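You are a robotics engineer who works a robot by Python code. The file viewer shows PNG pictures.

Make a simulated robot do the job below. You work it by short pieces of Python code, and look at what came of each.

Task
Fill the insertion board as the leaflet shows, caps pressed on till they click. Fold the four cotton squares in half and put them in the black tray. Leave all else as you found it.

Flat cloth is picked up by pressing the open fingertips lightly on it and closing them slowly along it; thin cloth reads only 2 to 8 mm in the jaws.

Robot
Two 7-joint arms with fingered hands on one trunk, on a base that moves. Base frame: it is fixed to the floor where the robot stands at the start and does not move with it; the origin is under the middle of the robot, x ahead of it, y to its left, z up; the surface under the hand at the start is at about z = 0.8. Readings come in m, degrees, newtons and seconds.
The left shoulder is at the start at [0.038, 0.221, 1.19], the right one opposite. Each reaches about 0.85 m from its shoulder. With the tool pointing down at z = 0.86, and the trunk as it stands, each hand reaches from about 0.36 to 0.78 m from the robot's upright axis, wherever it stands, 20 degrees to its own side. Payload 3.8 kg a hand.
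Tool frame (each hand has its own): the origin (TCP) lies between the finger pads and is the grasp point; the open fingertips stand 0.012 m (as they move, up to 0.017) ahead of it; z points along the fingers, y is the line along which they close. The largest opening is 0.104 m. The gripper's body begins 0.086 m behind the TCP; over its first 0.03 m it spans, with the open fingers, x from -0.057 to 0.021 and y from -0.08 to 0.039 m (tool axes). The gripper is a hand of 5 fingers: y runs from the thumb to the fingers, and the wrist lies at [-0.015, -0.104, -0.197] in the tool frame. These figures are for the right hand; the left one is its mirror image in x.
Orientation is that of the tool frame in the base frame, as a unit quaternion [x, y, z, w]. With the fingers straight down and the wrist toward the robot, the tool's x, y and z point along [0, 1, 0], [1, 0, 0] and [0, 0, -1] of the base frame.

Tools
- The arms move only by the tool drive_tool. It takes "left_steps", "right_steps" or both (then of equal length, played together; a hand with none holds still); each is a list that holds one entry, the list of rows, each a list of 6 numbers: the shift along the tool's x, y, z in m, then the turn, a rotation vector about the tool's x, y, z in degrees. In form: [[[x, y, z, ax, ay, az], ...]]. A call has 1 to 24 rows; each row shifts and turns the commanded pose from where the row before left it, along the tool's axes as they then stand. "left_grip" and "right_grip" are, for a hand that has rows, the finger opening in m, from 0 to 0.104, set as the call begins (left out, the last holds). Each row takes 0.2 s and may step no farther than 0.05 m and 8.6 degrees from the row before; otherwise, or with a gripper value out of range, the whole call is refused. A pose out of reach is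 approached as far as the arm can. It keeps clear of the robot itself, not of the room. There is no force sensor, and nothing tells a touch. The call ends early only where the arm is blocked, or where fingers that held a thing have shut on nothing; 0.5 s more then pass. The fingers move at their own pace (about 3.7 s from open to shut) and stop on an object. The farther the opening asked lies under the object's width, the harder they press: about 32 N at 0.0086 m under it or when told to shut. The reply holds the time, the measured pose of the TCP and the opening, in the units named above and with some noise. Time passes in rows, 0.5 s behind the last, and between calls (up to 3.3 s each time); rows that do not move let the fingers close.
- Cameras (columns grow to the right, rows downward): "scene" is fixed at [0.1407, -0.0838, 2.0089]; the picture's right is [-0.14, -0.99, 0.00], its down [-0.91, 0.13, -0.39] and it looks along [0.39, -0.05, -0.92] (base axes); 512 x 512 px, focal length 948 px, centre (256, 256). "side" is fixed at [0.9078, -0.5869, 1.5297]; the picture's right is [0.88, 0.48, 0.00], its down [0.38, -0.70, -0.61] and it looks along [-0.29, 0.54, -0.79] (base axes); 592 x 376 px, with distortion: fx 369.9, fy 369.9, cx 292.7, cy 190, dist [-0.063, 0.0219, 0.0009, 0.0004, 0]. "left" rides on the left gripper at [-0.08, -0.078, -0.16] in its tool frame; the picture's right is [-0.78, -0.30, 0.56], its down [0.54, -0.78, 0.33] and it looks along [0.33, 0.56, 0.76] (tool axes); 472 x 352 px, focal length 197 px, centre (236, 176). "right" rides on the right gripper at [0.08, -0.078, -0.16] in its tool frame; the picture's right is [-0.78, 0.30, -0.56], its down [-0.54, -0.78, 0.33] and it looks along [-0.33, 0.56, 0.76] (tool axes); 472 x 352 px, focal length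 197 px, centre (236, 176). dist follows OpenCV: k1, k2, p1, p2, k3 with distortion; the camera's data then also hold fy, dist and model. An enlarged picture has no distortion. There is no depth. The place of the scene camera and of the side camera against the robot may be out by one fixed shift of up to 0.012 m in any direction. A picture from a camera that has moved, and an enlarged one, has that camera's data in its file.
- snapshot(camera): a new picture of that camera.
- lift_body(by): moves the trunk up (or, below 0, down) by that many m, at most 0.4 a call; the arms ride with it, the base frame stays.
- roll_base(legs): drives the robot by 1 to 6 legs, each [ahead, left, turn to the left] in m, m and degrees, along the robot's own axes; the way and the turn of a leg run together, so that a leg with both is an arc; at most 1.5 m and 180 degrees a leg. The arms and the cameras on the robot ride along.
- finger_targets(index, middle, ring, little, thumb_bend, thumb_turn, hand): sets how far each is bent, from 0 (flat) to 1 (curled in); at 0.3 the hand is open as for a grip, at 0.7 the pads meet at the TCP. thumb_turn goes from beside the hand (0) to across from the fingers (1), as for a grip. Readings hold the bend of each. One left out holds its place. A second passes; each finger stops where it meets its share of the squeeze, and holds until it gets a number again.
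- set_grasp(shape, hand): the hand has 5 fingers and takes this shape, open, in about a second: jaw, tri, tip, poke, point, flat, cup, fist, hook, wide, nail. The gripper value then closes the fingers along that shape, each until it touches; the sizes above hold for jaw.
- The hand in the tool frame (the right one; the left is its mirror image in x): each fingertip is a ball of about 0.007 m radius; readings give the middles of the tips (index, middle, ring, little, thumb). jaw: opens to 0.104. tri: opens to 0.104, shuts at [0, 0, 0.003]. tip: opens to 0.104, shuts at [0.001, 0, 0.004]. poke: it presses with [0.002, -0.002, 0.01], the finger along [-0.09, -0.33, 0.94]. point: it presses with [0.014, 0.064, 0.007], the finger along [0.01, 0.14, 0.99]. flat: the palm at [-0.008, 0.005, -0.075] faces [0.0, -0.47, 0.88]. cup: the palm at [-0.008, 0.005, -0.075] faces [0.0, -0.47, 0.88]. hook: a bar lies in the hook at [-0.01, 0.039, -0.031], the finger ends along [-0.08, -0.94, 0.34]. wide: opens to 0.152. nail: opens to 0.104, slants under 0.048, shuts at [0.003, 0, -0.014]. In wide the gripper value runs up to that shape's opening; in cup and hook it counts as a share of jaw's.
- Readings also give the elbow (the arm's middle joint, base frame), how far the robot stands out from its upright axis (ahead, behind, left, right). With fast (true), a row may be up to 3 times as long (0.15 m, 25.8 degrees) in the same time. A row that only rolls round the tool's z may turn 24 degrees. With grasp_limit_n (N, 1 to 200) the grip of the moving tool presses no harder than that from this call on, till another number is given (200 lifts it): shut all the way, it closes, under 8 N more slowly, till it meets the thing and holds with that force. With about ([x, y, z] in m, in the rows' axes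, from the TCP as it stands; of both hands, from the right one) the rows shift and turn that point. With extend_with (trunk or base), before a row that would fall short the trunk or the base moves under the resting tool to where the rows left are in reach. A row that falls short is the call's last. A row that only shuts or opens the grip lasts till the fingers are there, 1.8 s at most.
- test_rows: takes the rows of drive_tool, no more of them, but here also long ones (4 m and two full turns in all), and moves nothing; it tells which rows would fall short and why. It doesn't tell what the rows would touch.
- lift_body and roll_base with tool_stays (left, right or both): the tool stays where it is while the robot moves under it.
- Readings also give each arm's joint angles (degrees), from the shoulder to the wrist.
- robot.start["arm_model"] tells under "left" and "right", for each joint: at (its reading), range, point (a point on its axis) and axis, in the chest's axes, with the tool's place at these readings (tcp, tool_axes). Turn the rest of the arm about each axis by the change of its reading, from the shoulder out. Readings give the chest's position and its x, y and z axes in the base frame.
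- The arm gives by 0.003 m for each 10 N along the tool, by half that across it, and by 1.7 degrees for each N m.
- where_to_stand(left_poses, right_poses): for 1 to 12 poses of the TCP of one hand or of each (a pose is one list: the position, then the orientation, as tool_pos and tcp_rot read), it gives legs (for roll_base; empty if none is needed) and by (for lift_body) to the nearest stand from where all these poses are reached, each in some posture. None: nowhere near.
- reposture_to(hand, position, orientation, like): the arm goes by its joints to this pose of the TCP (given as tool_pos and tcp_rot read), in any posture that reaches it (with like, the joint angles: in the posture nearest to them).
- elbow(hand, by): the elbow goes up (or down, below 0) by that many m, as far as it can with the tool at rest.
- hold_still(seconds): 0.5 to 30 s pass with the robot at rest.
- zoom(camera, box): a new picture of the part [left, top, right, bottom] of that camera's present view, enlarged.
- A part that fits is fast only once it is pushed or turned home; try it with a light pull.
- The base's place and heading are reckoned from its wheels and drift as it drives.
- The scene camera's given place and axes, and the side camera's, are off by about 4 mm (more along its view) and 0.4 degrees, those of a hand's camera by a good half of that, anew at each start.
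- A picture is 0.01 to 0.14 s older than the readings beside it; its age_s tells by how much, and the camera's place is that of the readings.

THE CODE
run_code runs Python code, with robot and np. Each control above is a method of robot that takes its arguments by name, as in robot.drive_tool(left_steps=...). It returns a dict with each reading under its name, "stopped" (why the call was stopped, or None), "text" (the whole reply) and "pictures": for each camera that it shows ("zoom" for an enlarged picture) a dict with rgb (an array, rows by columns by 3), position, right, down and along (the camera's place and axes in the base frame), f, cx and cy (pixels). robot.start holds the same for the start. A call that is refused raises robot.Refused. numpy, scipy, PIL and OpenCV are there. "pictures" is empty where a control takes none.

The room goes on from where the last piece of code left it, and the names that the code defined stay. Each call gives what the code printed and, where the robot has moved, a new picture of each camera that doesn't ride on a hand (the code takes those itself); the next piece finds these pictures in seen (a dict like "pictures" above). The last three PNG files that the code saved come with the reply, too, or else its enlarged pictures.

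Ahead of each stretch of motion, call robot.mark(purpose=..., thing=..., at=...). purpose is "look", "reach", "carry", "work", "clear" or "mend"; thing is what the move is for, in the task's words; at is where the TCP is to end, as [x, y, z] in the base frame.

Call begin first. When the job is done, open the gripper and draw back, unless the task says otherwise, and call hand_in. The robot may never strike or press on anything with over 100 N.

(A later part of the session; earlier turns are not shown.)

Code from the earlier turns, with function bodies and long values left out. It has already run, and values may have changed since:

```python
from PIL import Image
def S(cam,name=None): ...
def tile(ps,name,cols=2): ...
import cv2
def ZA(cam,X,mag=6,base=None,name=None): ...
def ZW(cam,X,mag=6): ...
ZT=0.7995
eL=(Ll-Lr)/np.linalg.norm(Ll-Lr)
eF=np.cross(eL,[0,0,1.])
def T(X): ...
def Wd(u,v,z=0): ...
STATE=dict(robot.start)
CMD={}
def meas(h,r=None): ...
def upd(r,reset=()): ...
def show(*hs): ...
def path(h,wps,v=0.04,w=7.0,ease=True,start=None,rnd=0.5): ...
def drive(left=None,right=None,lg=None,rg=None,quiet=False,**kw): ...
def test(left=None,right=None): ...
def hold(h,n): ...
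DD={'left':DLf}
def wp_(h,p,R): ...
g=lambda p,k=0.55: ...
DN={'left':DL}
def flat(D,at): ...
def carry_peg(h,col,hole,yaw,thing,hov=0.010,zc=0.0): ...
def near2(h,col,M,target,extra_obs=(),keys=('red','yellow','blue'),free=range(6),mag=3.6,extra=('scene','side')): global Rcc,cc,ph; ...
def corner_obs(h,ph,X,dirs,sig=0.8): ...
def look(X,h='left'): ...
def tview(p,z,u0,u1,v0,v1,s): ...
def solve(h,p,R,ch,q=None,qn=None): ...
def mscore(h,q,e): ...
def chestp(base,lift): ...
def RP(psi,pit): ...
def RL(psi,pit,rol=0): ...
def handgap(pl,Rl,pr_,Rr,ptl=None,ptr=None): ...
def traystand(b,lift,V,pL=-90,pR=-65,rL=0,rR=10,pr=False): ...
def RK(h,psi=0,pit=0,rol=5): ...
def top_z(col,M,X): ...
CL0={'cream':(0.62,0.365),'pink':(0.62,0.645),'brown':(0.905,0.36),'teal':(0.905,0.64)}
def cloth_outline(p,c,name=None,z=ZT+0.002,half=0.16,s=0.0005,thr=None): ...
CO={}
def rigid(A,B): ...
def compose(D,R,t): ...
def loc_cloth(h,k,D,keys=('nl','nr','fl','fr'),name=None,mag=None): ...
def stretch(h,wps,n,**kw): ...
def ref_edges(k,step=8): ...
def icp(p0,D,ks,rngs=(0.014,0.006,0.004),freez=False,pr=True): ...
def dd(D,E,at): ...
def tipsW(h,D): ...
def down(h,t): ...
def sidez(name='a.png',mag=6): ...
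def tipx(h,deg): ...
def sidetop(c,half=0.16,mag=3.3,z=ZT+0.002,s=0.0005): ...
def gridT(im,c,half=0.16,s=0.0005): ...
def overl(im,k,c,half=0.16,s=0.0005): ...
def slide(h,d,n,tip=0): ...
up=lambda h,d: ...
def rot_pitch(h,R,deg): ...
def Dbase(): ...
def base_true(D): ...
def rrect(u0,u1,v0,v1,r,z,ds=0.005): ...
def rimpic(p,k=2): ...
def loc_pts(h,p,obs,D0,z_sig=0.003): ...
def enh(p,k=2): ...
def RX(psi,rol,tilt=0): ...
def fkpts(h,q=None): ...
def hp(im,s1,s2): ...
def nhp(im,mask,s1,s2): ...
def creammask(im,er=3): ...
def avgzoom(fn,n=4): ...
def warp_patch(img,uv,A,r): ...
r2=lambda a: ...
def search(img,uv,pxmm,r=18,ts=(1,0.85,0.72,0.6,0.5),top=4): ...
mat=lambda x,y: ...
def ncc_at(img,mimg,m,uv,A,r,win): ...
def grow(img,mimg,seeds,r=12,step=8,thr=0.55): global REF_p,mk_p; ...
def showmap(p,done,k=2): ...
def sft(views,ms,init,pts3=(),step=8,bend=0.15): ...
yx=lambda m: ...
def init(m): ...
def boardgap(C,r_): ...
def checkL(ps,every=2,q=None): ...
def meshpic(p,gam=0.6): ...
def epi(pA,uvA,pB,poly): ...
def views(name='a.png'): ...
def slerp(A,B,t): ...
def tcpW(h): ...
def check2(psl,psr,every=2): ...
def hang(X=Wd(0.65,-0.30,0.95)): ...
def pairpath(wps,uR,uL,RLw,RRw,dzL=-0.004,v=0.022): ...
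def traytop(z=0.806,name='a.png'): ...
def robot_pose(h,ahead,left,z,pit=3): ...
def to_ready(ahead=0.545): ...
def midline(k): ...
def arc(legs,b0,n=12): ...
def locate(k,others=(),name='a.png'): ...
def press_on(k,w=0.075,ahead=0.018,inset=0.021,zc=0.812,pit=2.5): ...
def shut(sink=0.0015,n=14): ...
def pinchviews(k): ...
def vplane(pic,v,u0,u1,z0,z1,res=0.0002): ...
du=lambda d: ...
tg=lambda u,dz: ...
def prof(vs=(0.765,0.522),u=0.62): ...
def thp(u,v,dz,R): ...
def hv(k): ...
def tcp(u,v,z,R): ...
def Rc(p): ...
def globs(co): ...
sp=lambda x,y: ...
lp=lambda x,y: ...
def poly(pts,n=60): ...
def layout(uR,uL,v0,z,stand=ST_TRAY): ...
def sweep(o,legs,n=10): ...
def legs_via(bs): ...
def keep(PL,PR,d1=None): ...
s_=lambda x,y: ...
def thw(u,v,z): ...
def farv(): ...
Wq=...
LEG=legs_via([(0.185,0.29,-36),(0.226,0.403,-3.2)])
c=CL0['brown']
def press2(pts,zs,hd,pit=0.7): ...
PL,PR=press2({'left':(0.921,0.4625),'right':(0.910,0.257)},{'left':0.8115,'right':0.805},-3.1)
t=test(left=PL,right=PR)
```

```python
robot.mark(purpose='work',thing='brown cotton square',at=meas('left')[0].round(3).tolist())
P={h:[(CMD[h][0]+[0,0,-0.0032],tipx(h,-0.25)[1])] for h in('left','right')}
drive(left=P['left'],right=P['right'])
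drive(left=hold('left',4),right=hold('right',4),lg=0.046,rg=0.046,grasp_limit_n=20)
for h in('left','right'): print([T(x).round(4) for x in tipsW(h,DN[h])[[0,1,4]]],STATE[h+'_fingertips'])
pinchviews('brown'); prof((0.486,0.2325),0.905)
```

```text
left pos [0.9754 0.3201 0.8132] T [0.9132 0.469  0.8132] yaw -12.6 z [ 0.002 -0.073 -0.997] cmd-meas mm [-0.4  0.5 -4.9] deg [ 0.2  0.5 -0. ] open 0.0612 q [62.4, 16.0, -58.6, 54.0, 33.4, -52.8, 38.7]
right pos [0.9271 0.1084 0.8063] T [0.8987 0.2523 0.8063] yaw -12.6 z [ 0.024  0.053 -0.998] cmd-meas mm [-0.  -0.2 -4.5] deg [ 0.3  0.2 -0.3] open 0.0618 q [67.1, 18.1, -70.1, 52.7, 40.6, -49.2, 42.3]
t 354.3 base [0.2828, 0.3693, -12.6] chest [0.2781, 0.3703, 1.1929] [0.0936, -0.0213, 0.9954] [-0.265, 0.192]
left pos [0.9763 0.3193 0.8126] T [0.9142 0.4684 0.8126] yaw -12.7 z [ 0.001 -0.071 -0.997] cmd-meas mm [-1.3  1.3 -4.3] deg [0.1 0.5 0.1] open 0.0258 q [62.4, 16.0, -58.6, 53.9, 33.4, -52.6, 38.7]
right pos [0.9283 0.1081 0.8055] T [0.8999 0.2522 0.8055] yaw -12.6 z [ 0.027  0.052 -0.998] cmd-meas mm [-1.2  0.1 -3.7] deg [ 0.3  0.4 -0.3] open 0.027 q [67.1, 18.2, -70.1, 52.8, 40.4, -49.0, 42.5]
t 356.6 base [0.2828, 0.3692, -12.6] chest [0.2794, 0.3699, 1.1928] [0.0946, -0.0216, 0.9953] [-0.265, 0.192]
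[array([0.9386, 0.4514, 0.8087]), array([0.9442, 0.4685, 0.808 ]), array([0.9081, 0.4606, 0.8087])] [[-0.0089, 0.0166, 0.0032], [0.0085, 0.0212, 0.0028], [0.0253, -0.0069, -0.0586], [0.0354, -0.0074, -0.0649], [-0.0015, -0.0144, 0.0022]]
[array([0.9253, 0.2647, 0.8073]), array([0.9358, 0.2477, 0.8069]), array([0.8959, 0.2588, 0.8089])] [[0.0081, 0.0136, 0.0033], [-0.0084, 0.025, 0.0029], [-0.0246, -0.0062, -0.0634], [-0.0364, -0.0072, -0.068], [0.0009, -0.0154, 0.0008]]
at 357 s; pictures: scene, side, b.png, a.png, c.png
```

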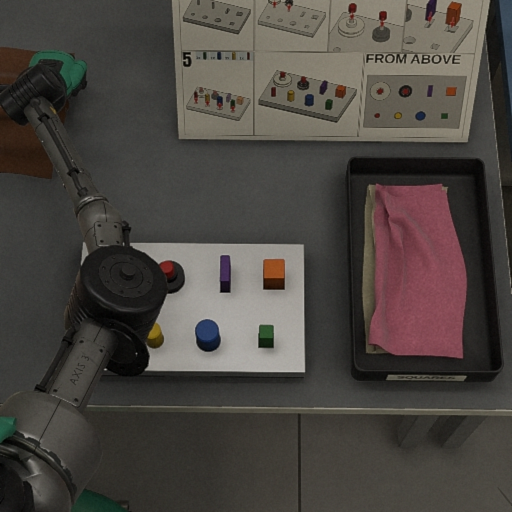

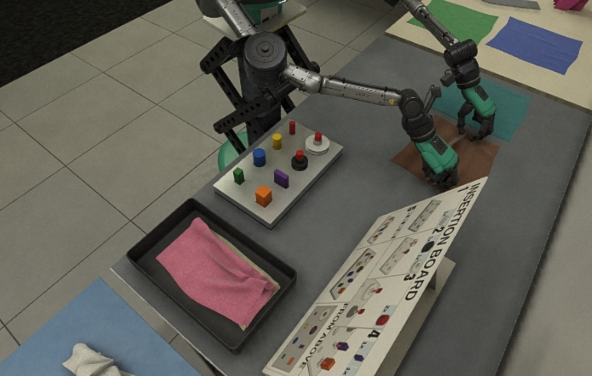

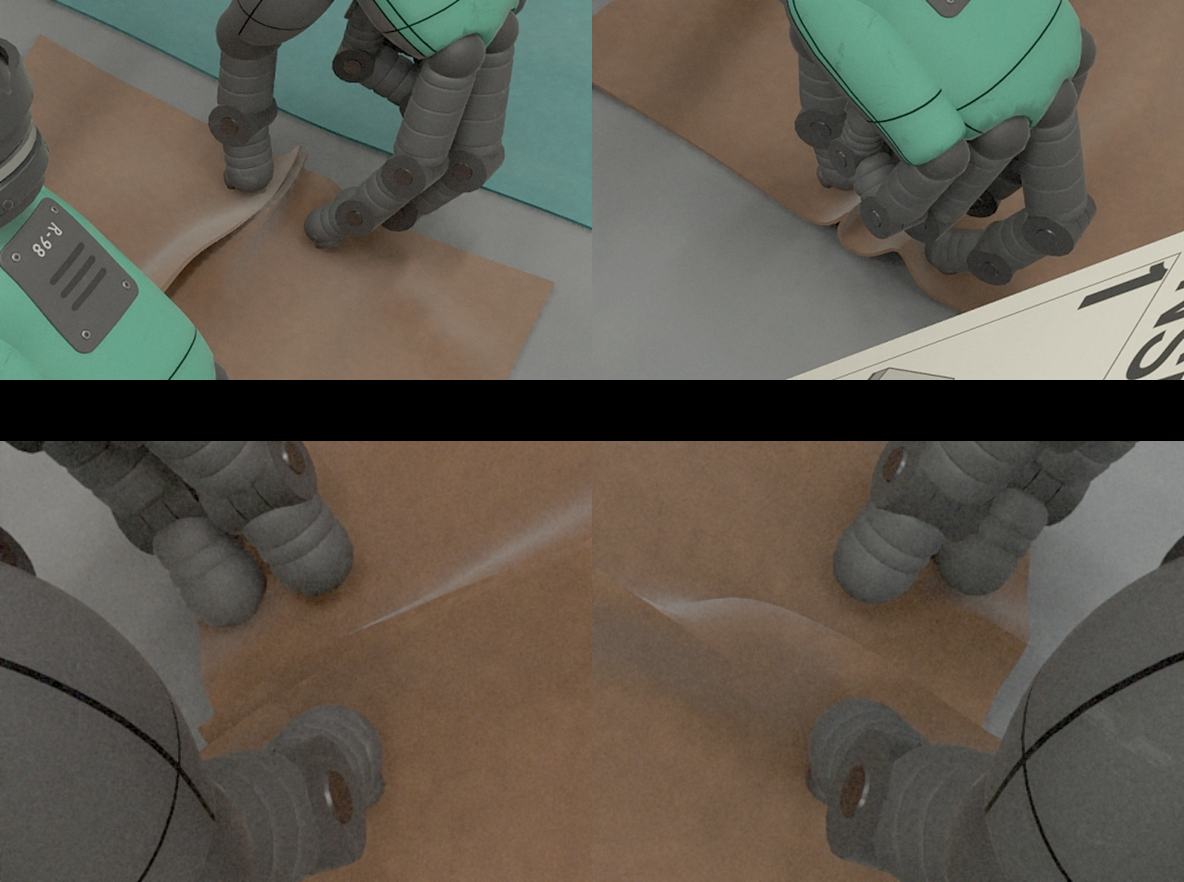

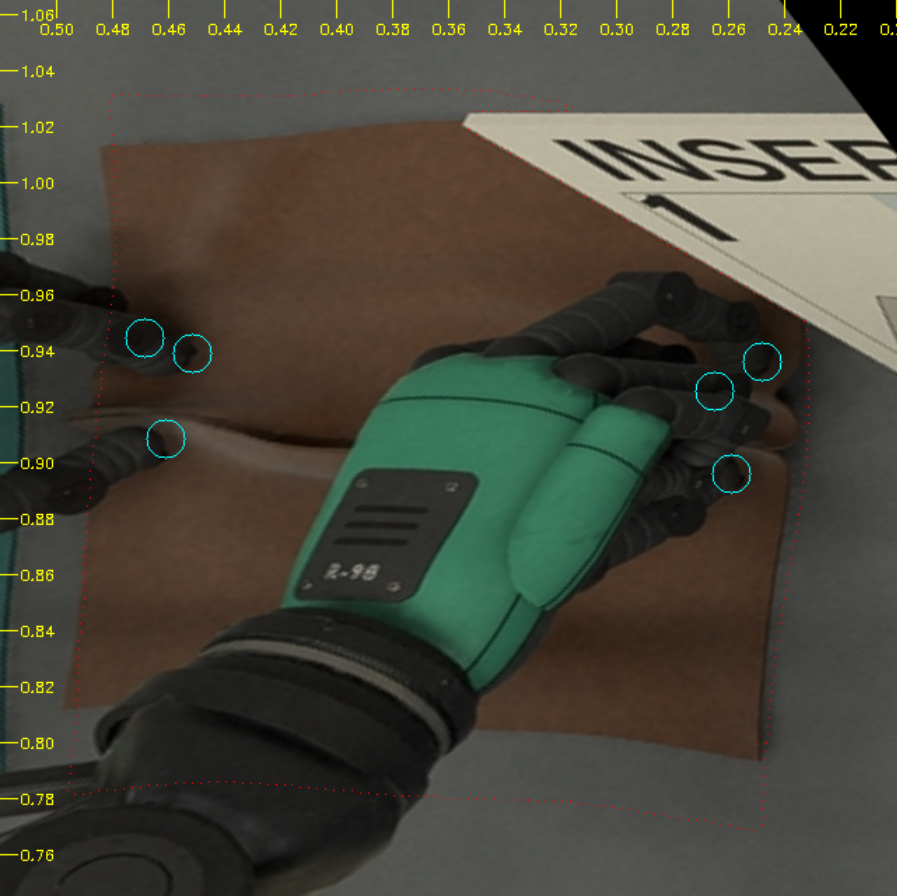

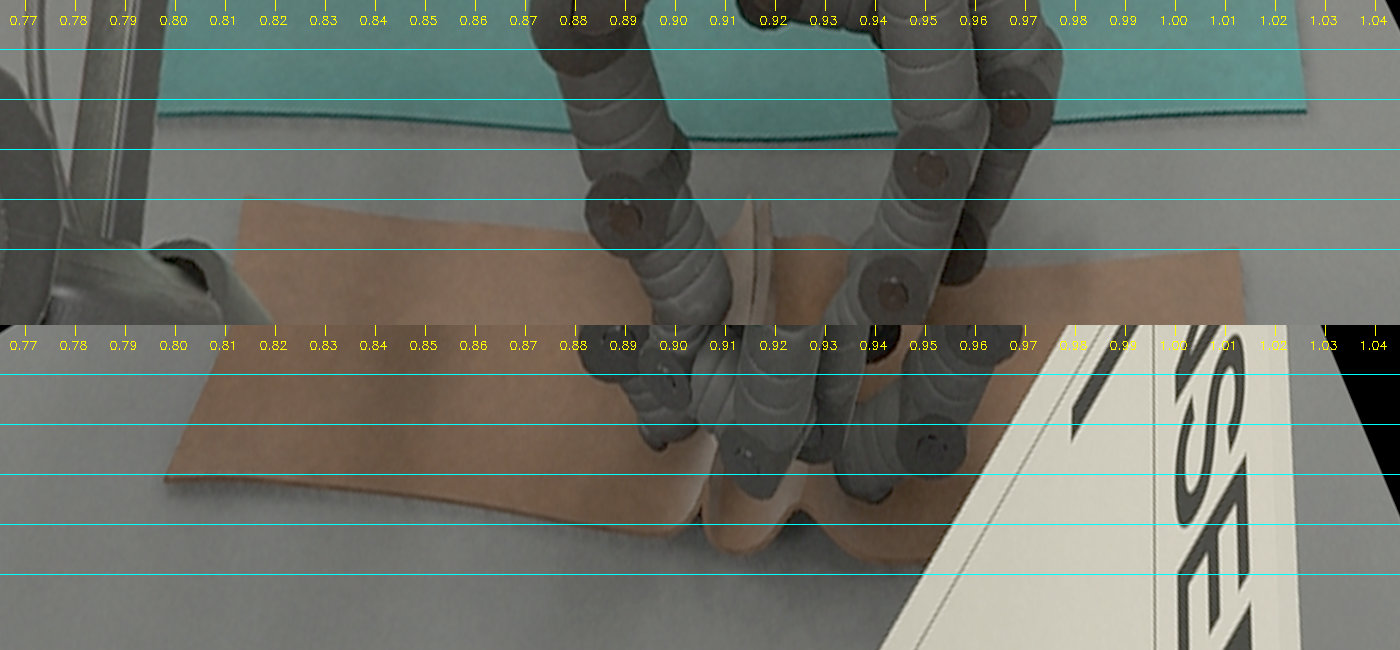

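```python
def closeups(name='a.png',mag=4.5):
    ims=[]
    for h in('left','right'):
        X=DN[h].W(meas(h)[0]); z=avgzoom(lambda:ZW('side',X-[0,0,0.004],6),3); H,W_=z['rgb'].shape[:2]
        ims.append(cv2.resize(g(z,0.55)[H//4:3*H//4,W_//4:3*W_//4],(944,606),interpolation=cv2.INTER_CUBIC))
    for h in('left','right'):
        p=S(h); z=avgzoom(lambda:ZA(h,meas(h)[0]+eL*(-0.02 if h=='left' else 0.02),mag,p),3); ims.append(cv2.resize(g(z,0.5),None,fx=2,fy=2,interpolation=cv2.INTER_CUBIC))
    tile(ims,name,2)
closeups(); hv2=[]
for h in('left','right'):
    p=avgzoom(lambda:S(h),3); c=CL0['brown']
    hv2.append(gridT(overl(tview(dict(DN[h].pic(p),rgb=p['rgb'].astype(np.uint8)),ZT+0.002,c[0]-.16,c[0]+.16,c[1]-.16,c[1]+.16,0.0005),'brown',c),c))
tile(hv2,'b.png',2)
```

```text
at 357 s; pictures: a.png, b.png
```

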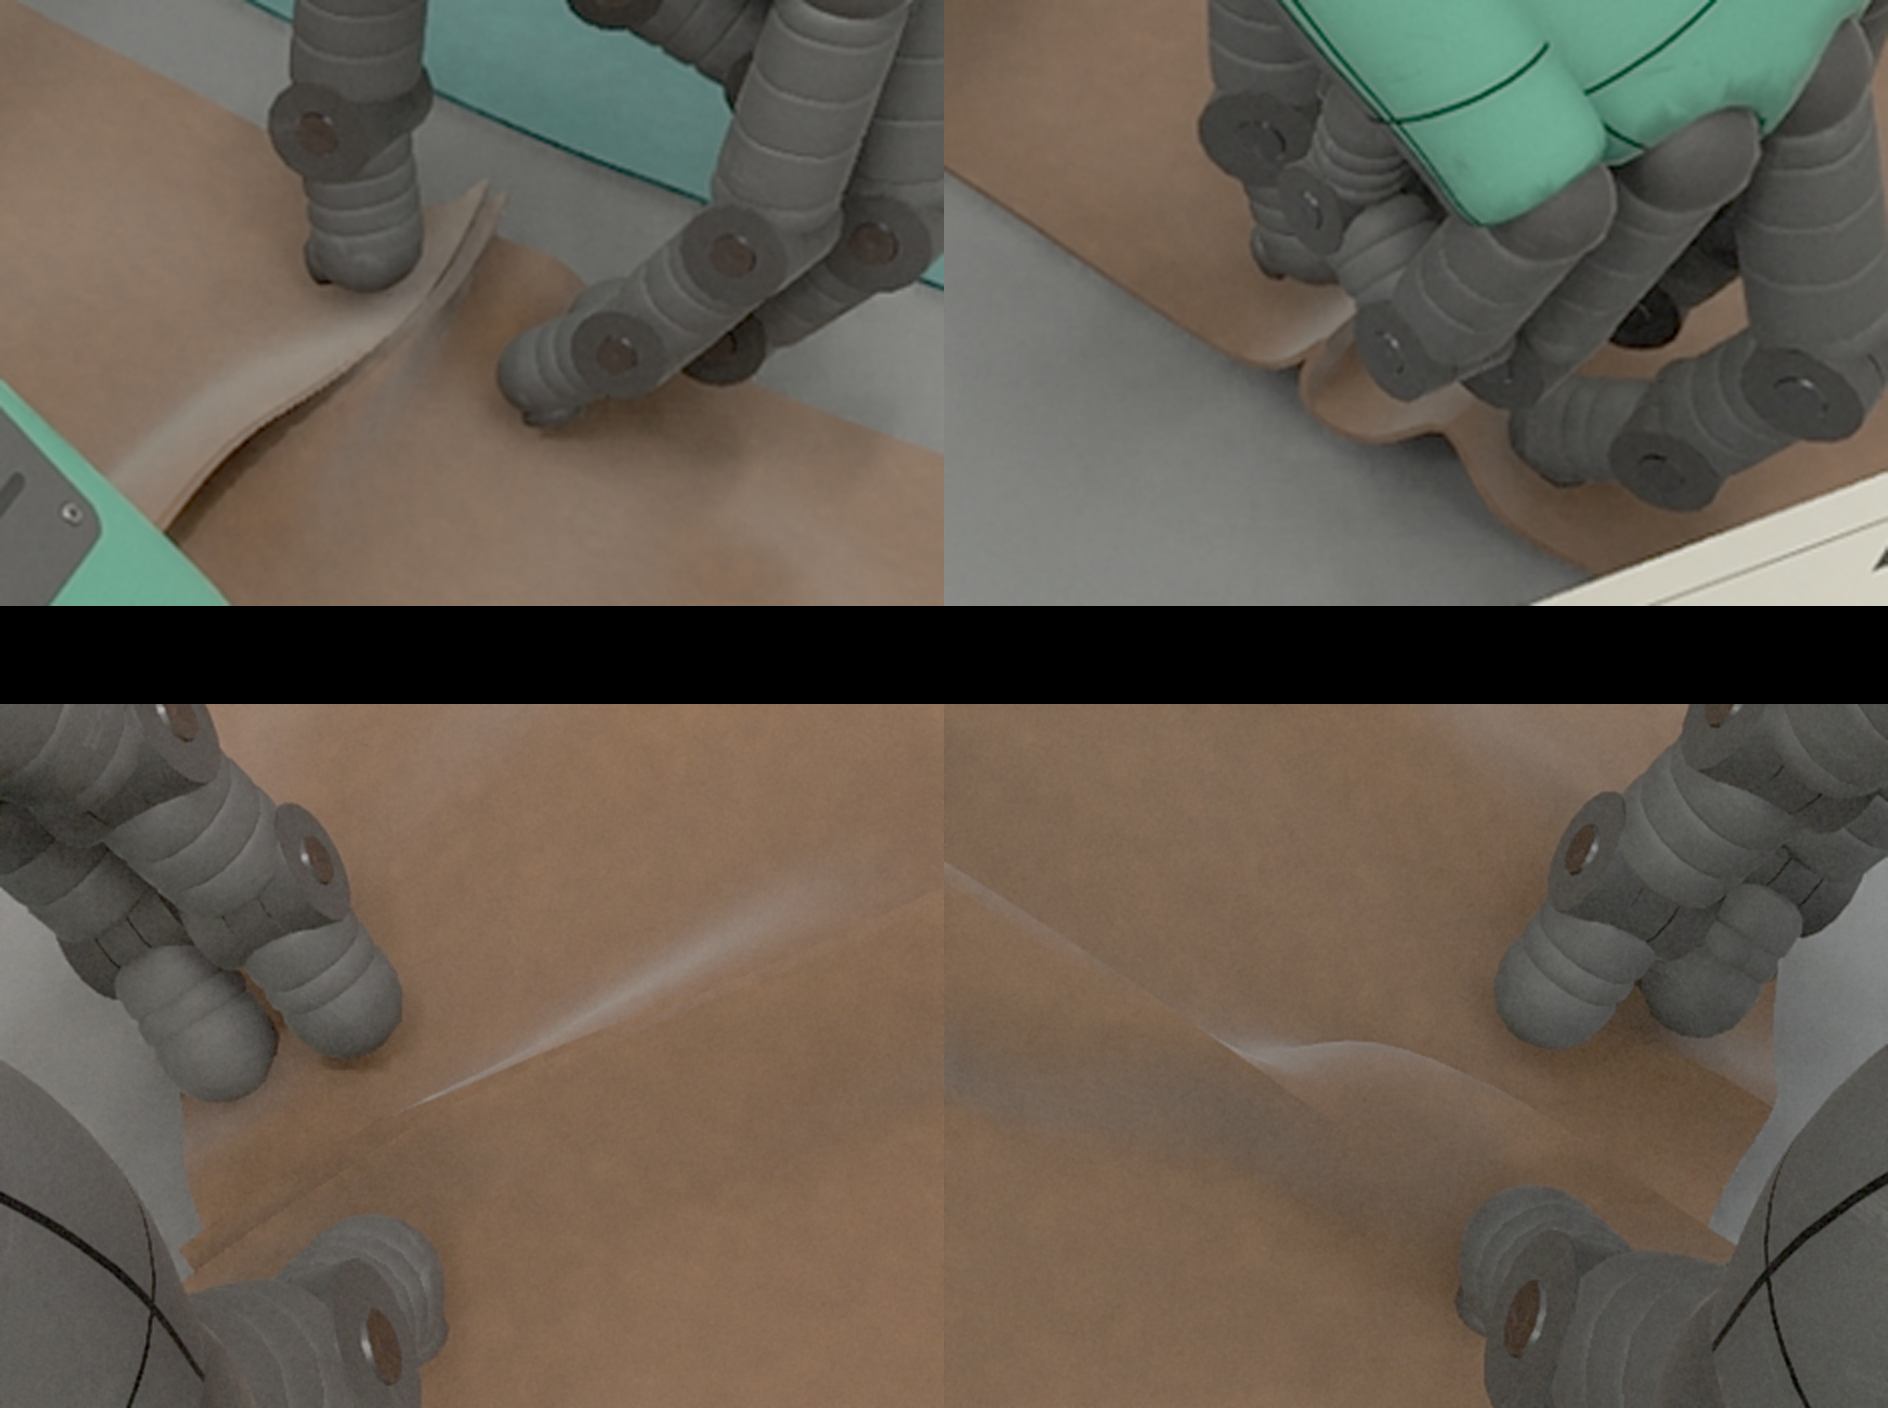

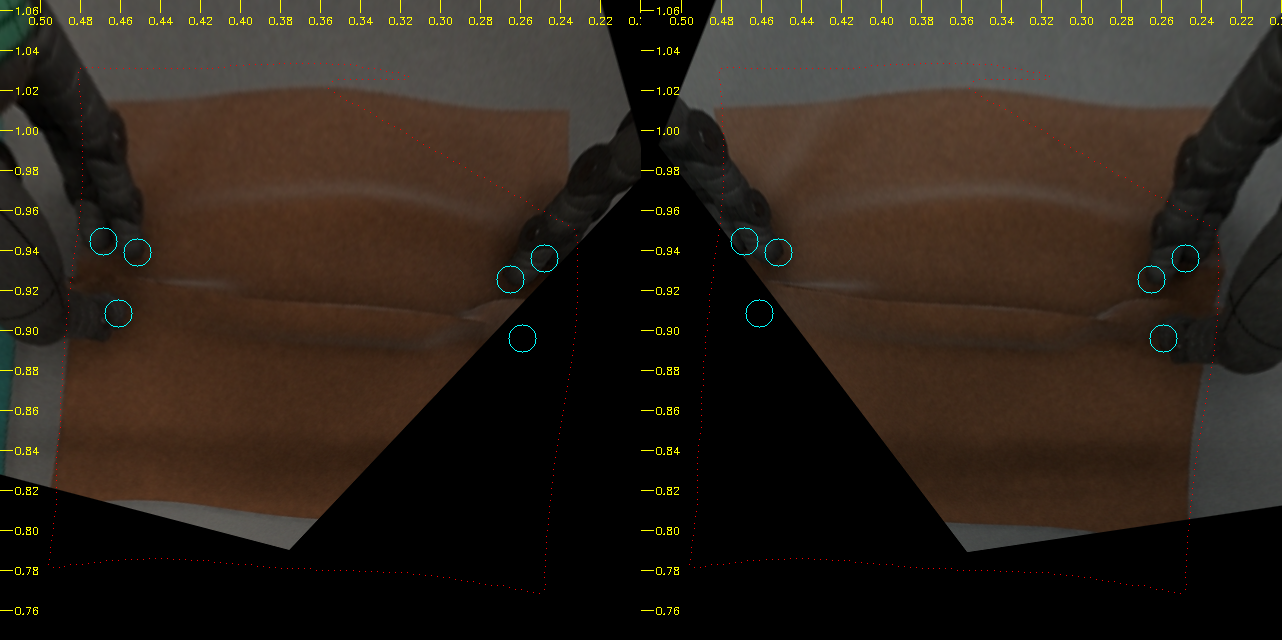

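```python
robot.mark(purpose='work',thing='brown cotton square',at=meas('left')[0].round(3).tolist())
P={h:[up(h,-0.0005*min(1,(k+1)/3)) for k in range(6)] for h in('left','right')}
drive(left=P['left'],right=P['right'],lg=0.0,rg=0.0,grasp_limit_n=32)
for h in('left','right'): print([T(x).round(4) for x in tipsW(h,DN[h])[[0,1,4]]],STATE[h+'_fingertips'])
closeups(); hv('brown')  if False else None
def hv2_(k,name='b.png'):
    o=[]; c=CL0[k]
    for h in('left','right'):
        p=avgzoom(lambda:S(h),3)
        o.append(gridT(overl(tview(dict(DN[h].pic(p),rgb=p['rgb'].astype(np.uint8)),ZT+0.002,c[0]-.16,c[0]+.16,c[1]-.16,c[1]+.16,0.0005),k,c),c))
    o.append(gridT(overl(sidetop(c),k,c),c)); tile(o,name,3)
hv2_('brown')
```

```text
STOPPED: stopped in row 5 (right hand): the held thing left the tool; the commanded pose is now the measured one
time: 358.7
left_tool_pos: [0.9753, 0.3191, 0.8131]
left_tcp_rot: [0.781, 0.624, -0.023, 0.029]
left_opening: 0.0033
left_shape: tri
left_bend: [0.66, 0.76, 1.0, 1.0, 0.7, 0.99]
left_fingertips: [[-0.0085, 0.0104, 0.0042], [0.0101, -0.0061, -0.0068], [0.0252, -0.004, -0.0649], [0.0371, -0.0069, -0.0708], [-0.0063, -0.0028, -0.0003]]
left_joint angles: [62.3, 16.2, -58.6, 54.4, 33.4, -52.8, 38.8]
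left_elbow: [0.623, 0.5771, 1.044]
right_tool_pos: [0.9273, 0.1074, 0.8077]
right_tcp_rot: [0.781, 0.624, 0.025, -0.013]
right_opening: 0.0
right_shape: tri
right_bend: [0.68, 0.71, 0.95, 0.96, 0.7, 1.
left pos [0.9753 0.3191 0.8131] T [0.9132 0.468  0.8131] yaw -12.7 z [ 0.    -0.074 -0.997] cmd-meas mm [0. 0. 0.] deg [0. 0. 0.] open 0.0033 q [62.3, 16.2, -58.6, 54.4, 33.4, -52.8, 38.8]
right pos [0.9273 0.1074 0.8077] T [0.899  0.2514 0.8077] yaw -12.8 z [ 0.023  0.051 -0.998] cmd-meas mm [0. 0. 0.] deg [0. 0. 0.] open 0.0 q [67.3, 18.3, -70.0, 53.1, 40.6, -49.6, 42.4]
t 358.7 base [0.2828, 0.3692, -12.6] chest [0.2791, 0.3698, 1.1927] [0.0944, -0.0217, 0.9953] [-0.265, 0.192]
[array([0.9315, 0.4517, 0.8082]), array([0.9159, 0.4719, 0.8175]), array([0.9184, 0.4549, 0.8123])] [[-0.0085, 0.0104, 0.0042], [0.0101, -0.0061, -0.0068], [0.0252, -0.004, -0.0649], [0.0371, -0.0069, -0.0708], [-0.0063, -0.0028, -0.0003]]
[array([0.914 , 0.2674, 0.8088]), array([0.9125, 0.2471, 0.8078]), array([0.9157, 0.2569, 0.8107])] [[0.0111, 0.003, 0.004], [-0.0093, 0.0026, 0.0038], [-0.0252, -0.0072, -0.0547], [-0.0362, -0.0094, -0.0616], [0.0008, 0.0053, 0.0015]]
at 360 s; pictures: scene, side, a.png, b.png
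```

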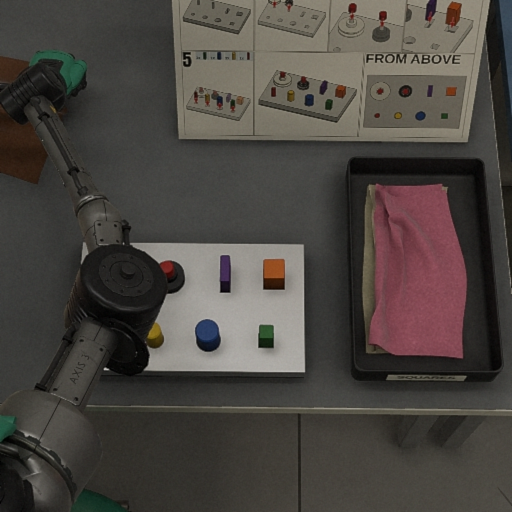

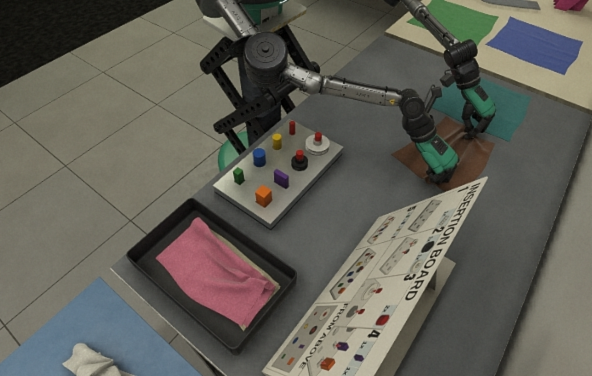

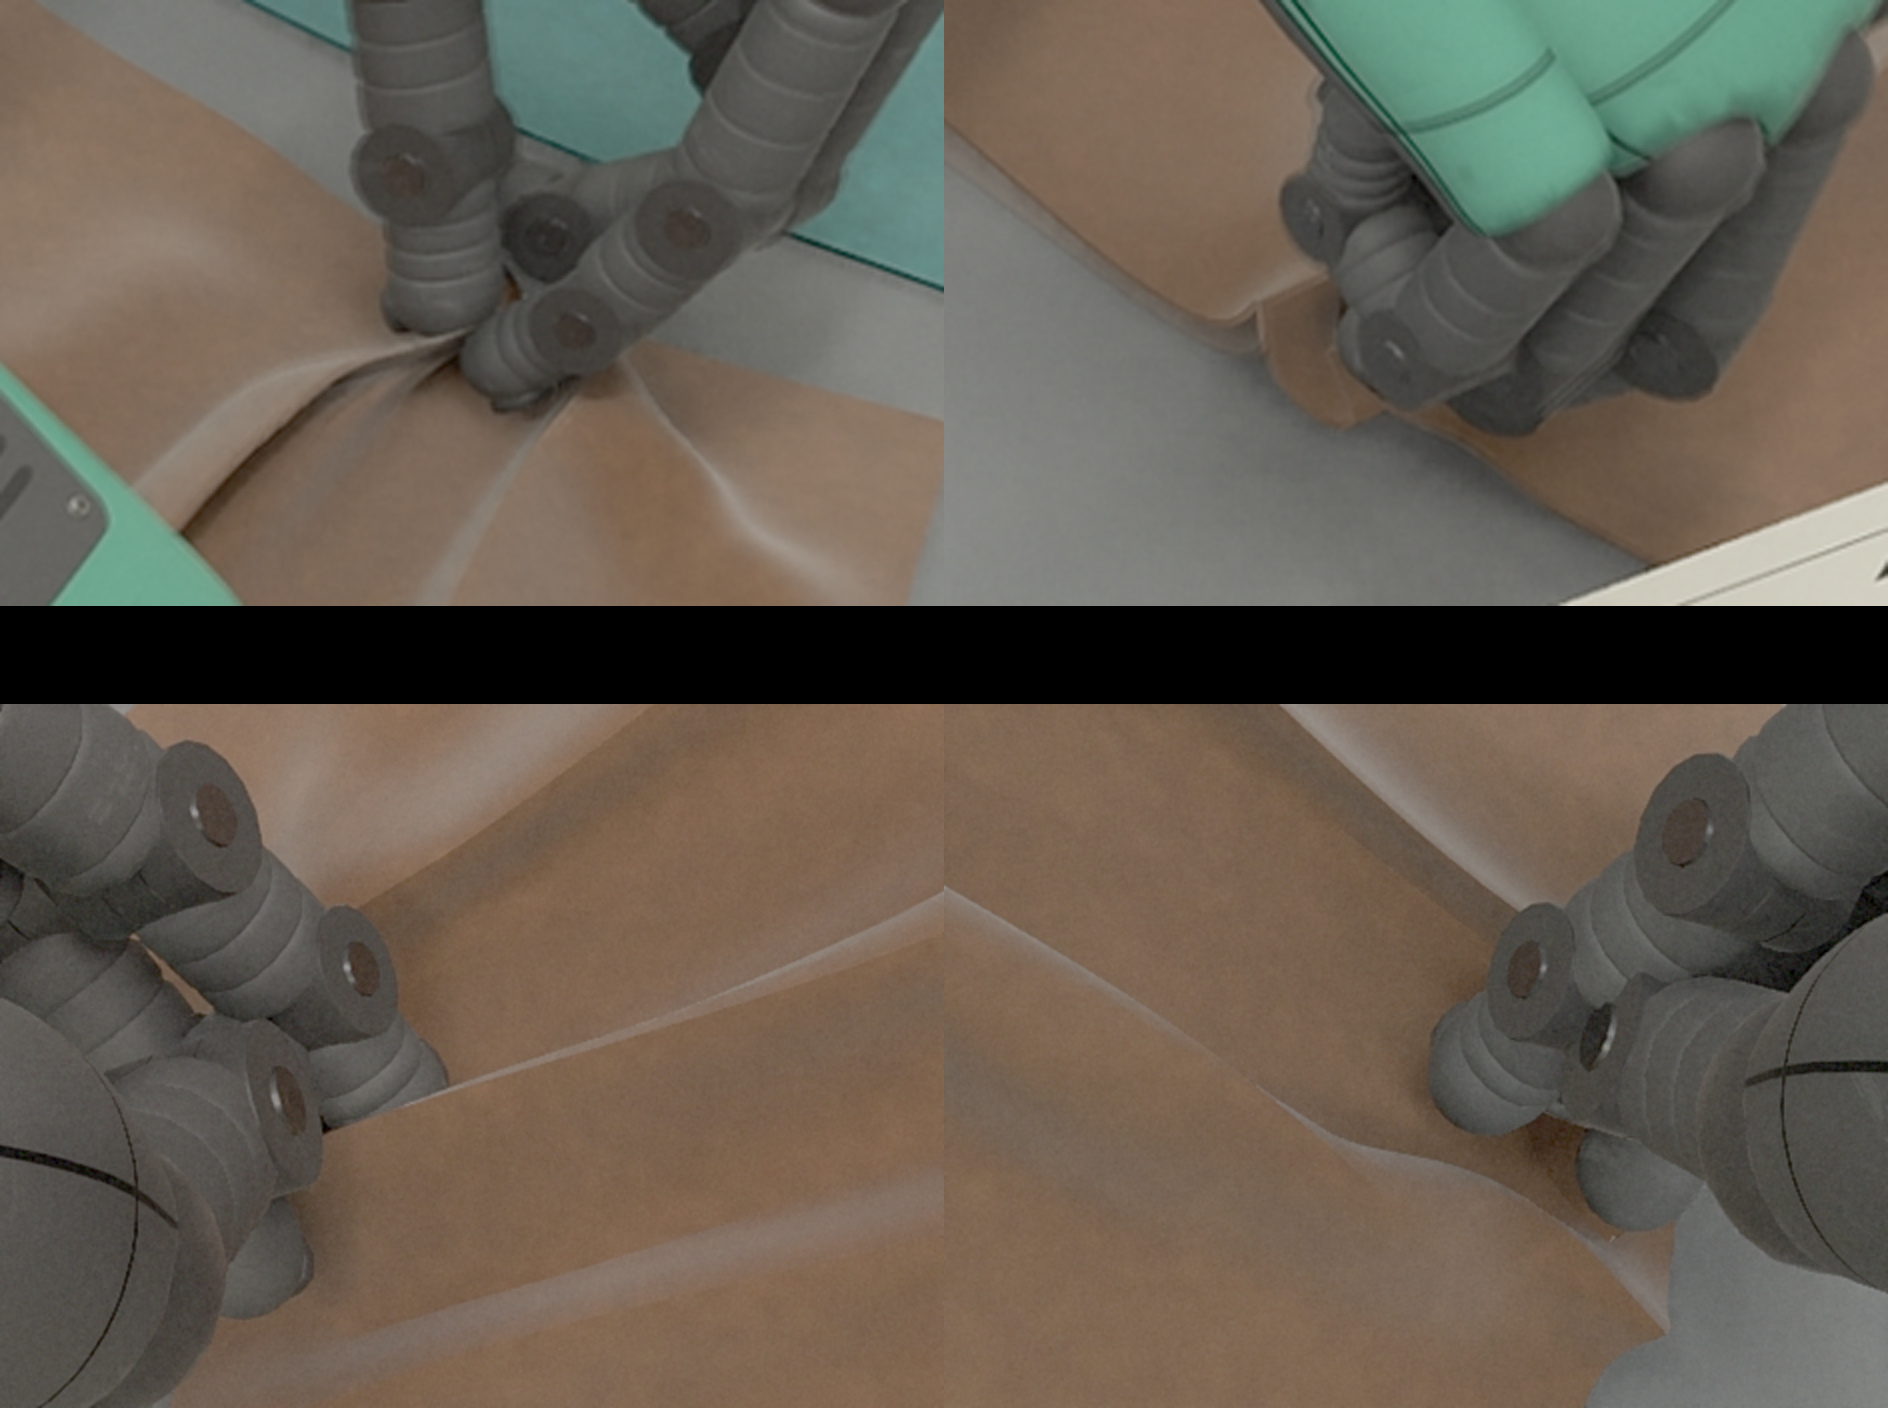

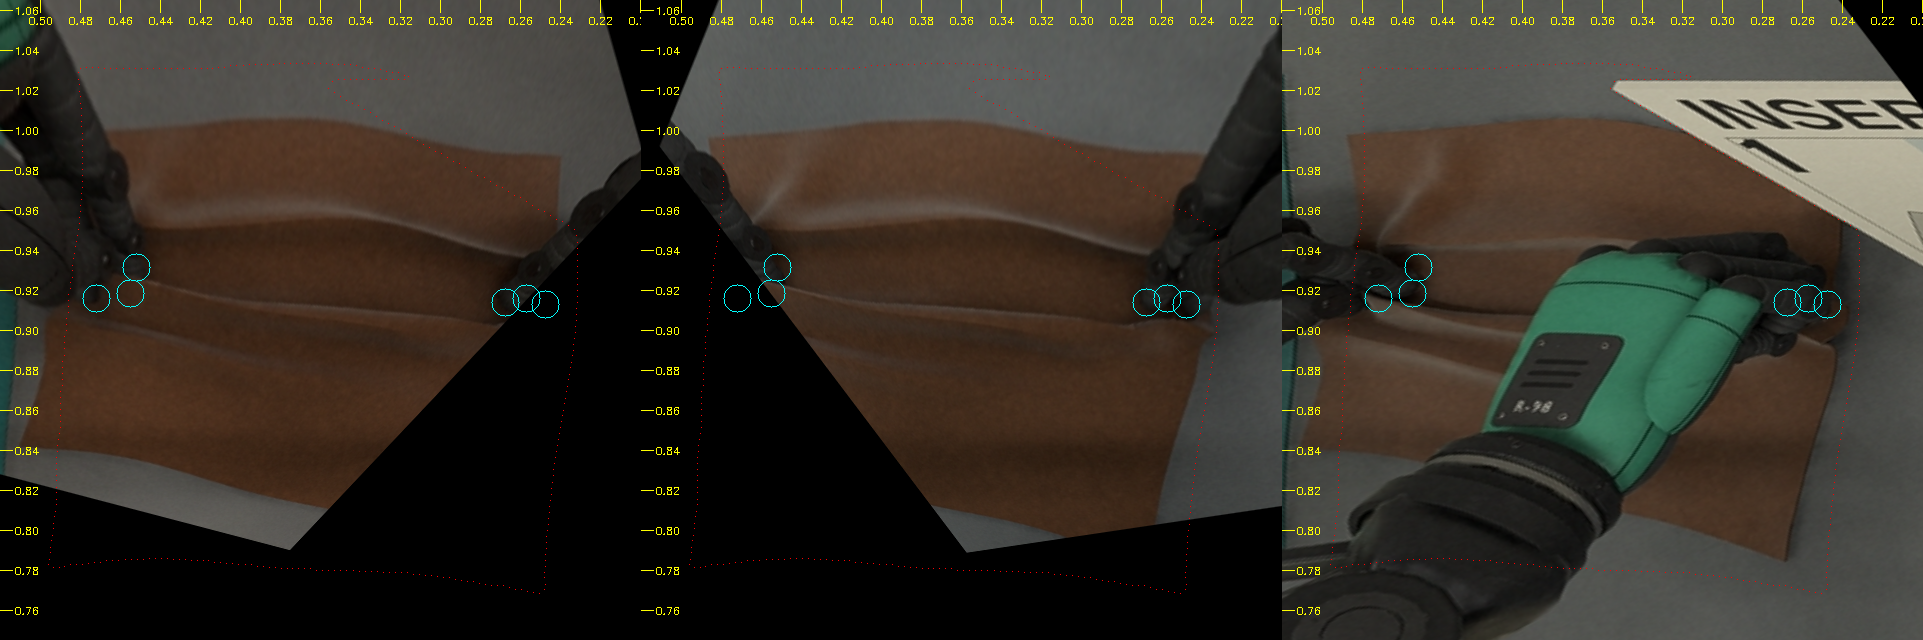

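```python
h='right'; p,R=CMD[h]
robot.mark(purpose='mend',thing='brown cotton square',at=(p+[0,0,0.02]).round(3).tolist())
e_=DN[h].R.T@eF
P=[(p+[0,0,0.008],R),(p+[0,0,0.017]-e_*0.002,R),(p+[0,0,0.021]-e_*0.006,R),(p+[0,0,0.021]-e_*0.009,R),(p+[0,0,0.020]-e_*0.010,R)]
drive(right=P,rg=0.030)
for h in('left','right'): print([T(x).round(4) for x in tipsW(h,DN[h])[[0,1,4]]],STATE[h+'_fingertips'])
closeups(mag=3.5); hv2_('brown'); prof((0.486,0.240),0.905)
```

```text
right pos [0.9182 0.1097 0.8242] T [0.8897 0.2522 0.8242] yaw -12.8 z [ 0.019  0.056 -0.998] cmd-meas mm [-0.8 -0.6  3.5] deg [-0.3 -0.2 -0. ] open 0.0279 q [67.2, 21.6, -69.3, 60.1, 40.0, -53.3, 44.5]
t 360.9 base [0.2828, 0.3692, -12.6] chest [0.2801, 0.3697, 1.1927] [0.0956, -0.0218, 0.9952] [-0.265, 0.192]
[array([0.925 , 0.4515, 0.8089]), array([0.9161, 0.4711, 0.8137]), array([0.9327, 0.4608, 0.8134])] [[-0.0091, 0.0032, 0.0022], [0.0095, -0.0067, -0.0041], [0.0252, -0.004, -0.0649], [0.0371, -0.0069, -0.0708], [0.0002, 0.0105, -0.0029]]
[array([0.9238, 0.265 , 0.8253]), array([0.9225, 0.2471, 0.8246]), array([0.8787, 0.2581, 0.825 ])] [[0.009, 0.0223, 0.004], [-0.009, 0.022, 0.0036], [-0.0252, -0.0072, -0.0547], [-0.0373, -0.0089, -0.0621], [-0.0002, -0.0223, 0.0035]]
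at 361 s; pictures: scene, side, a.png, b.png, c.png
```

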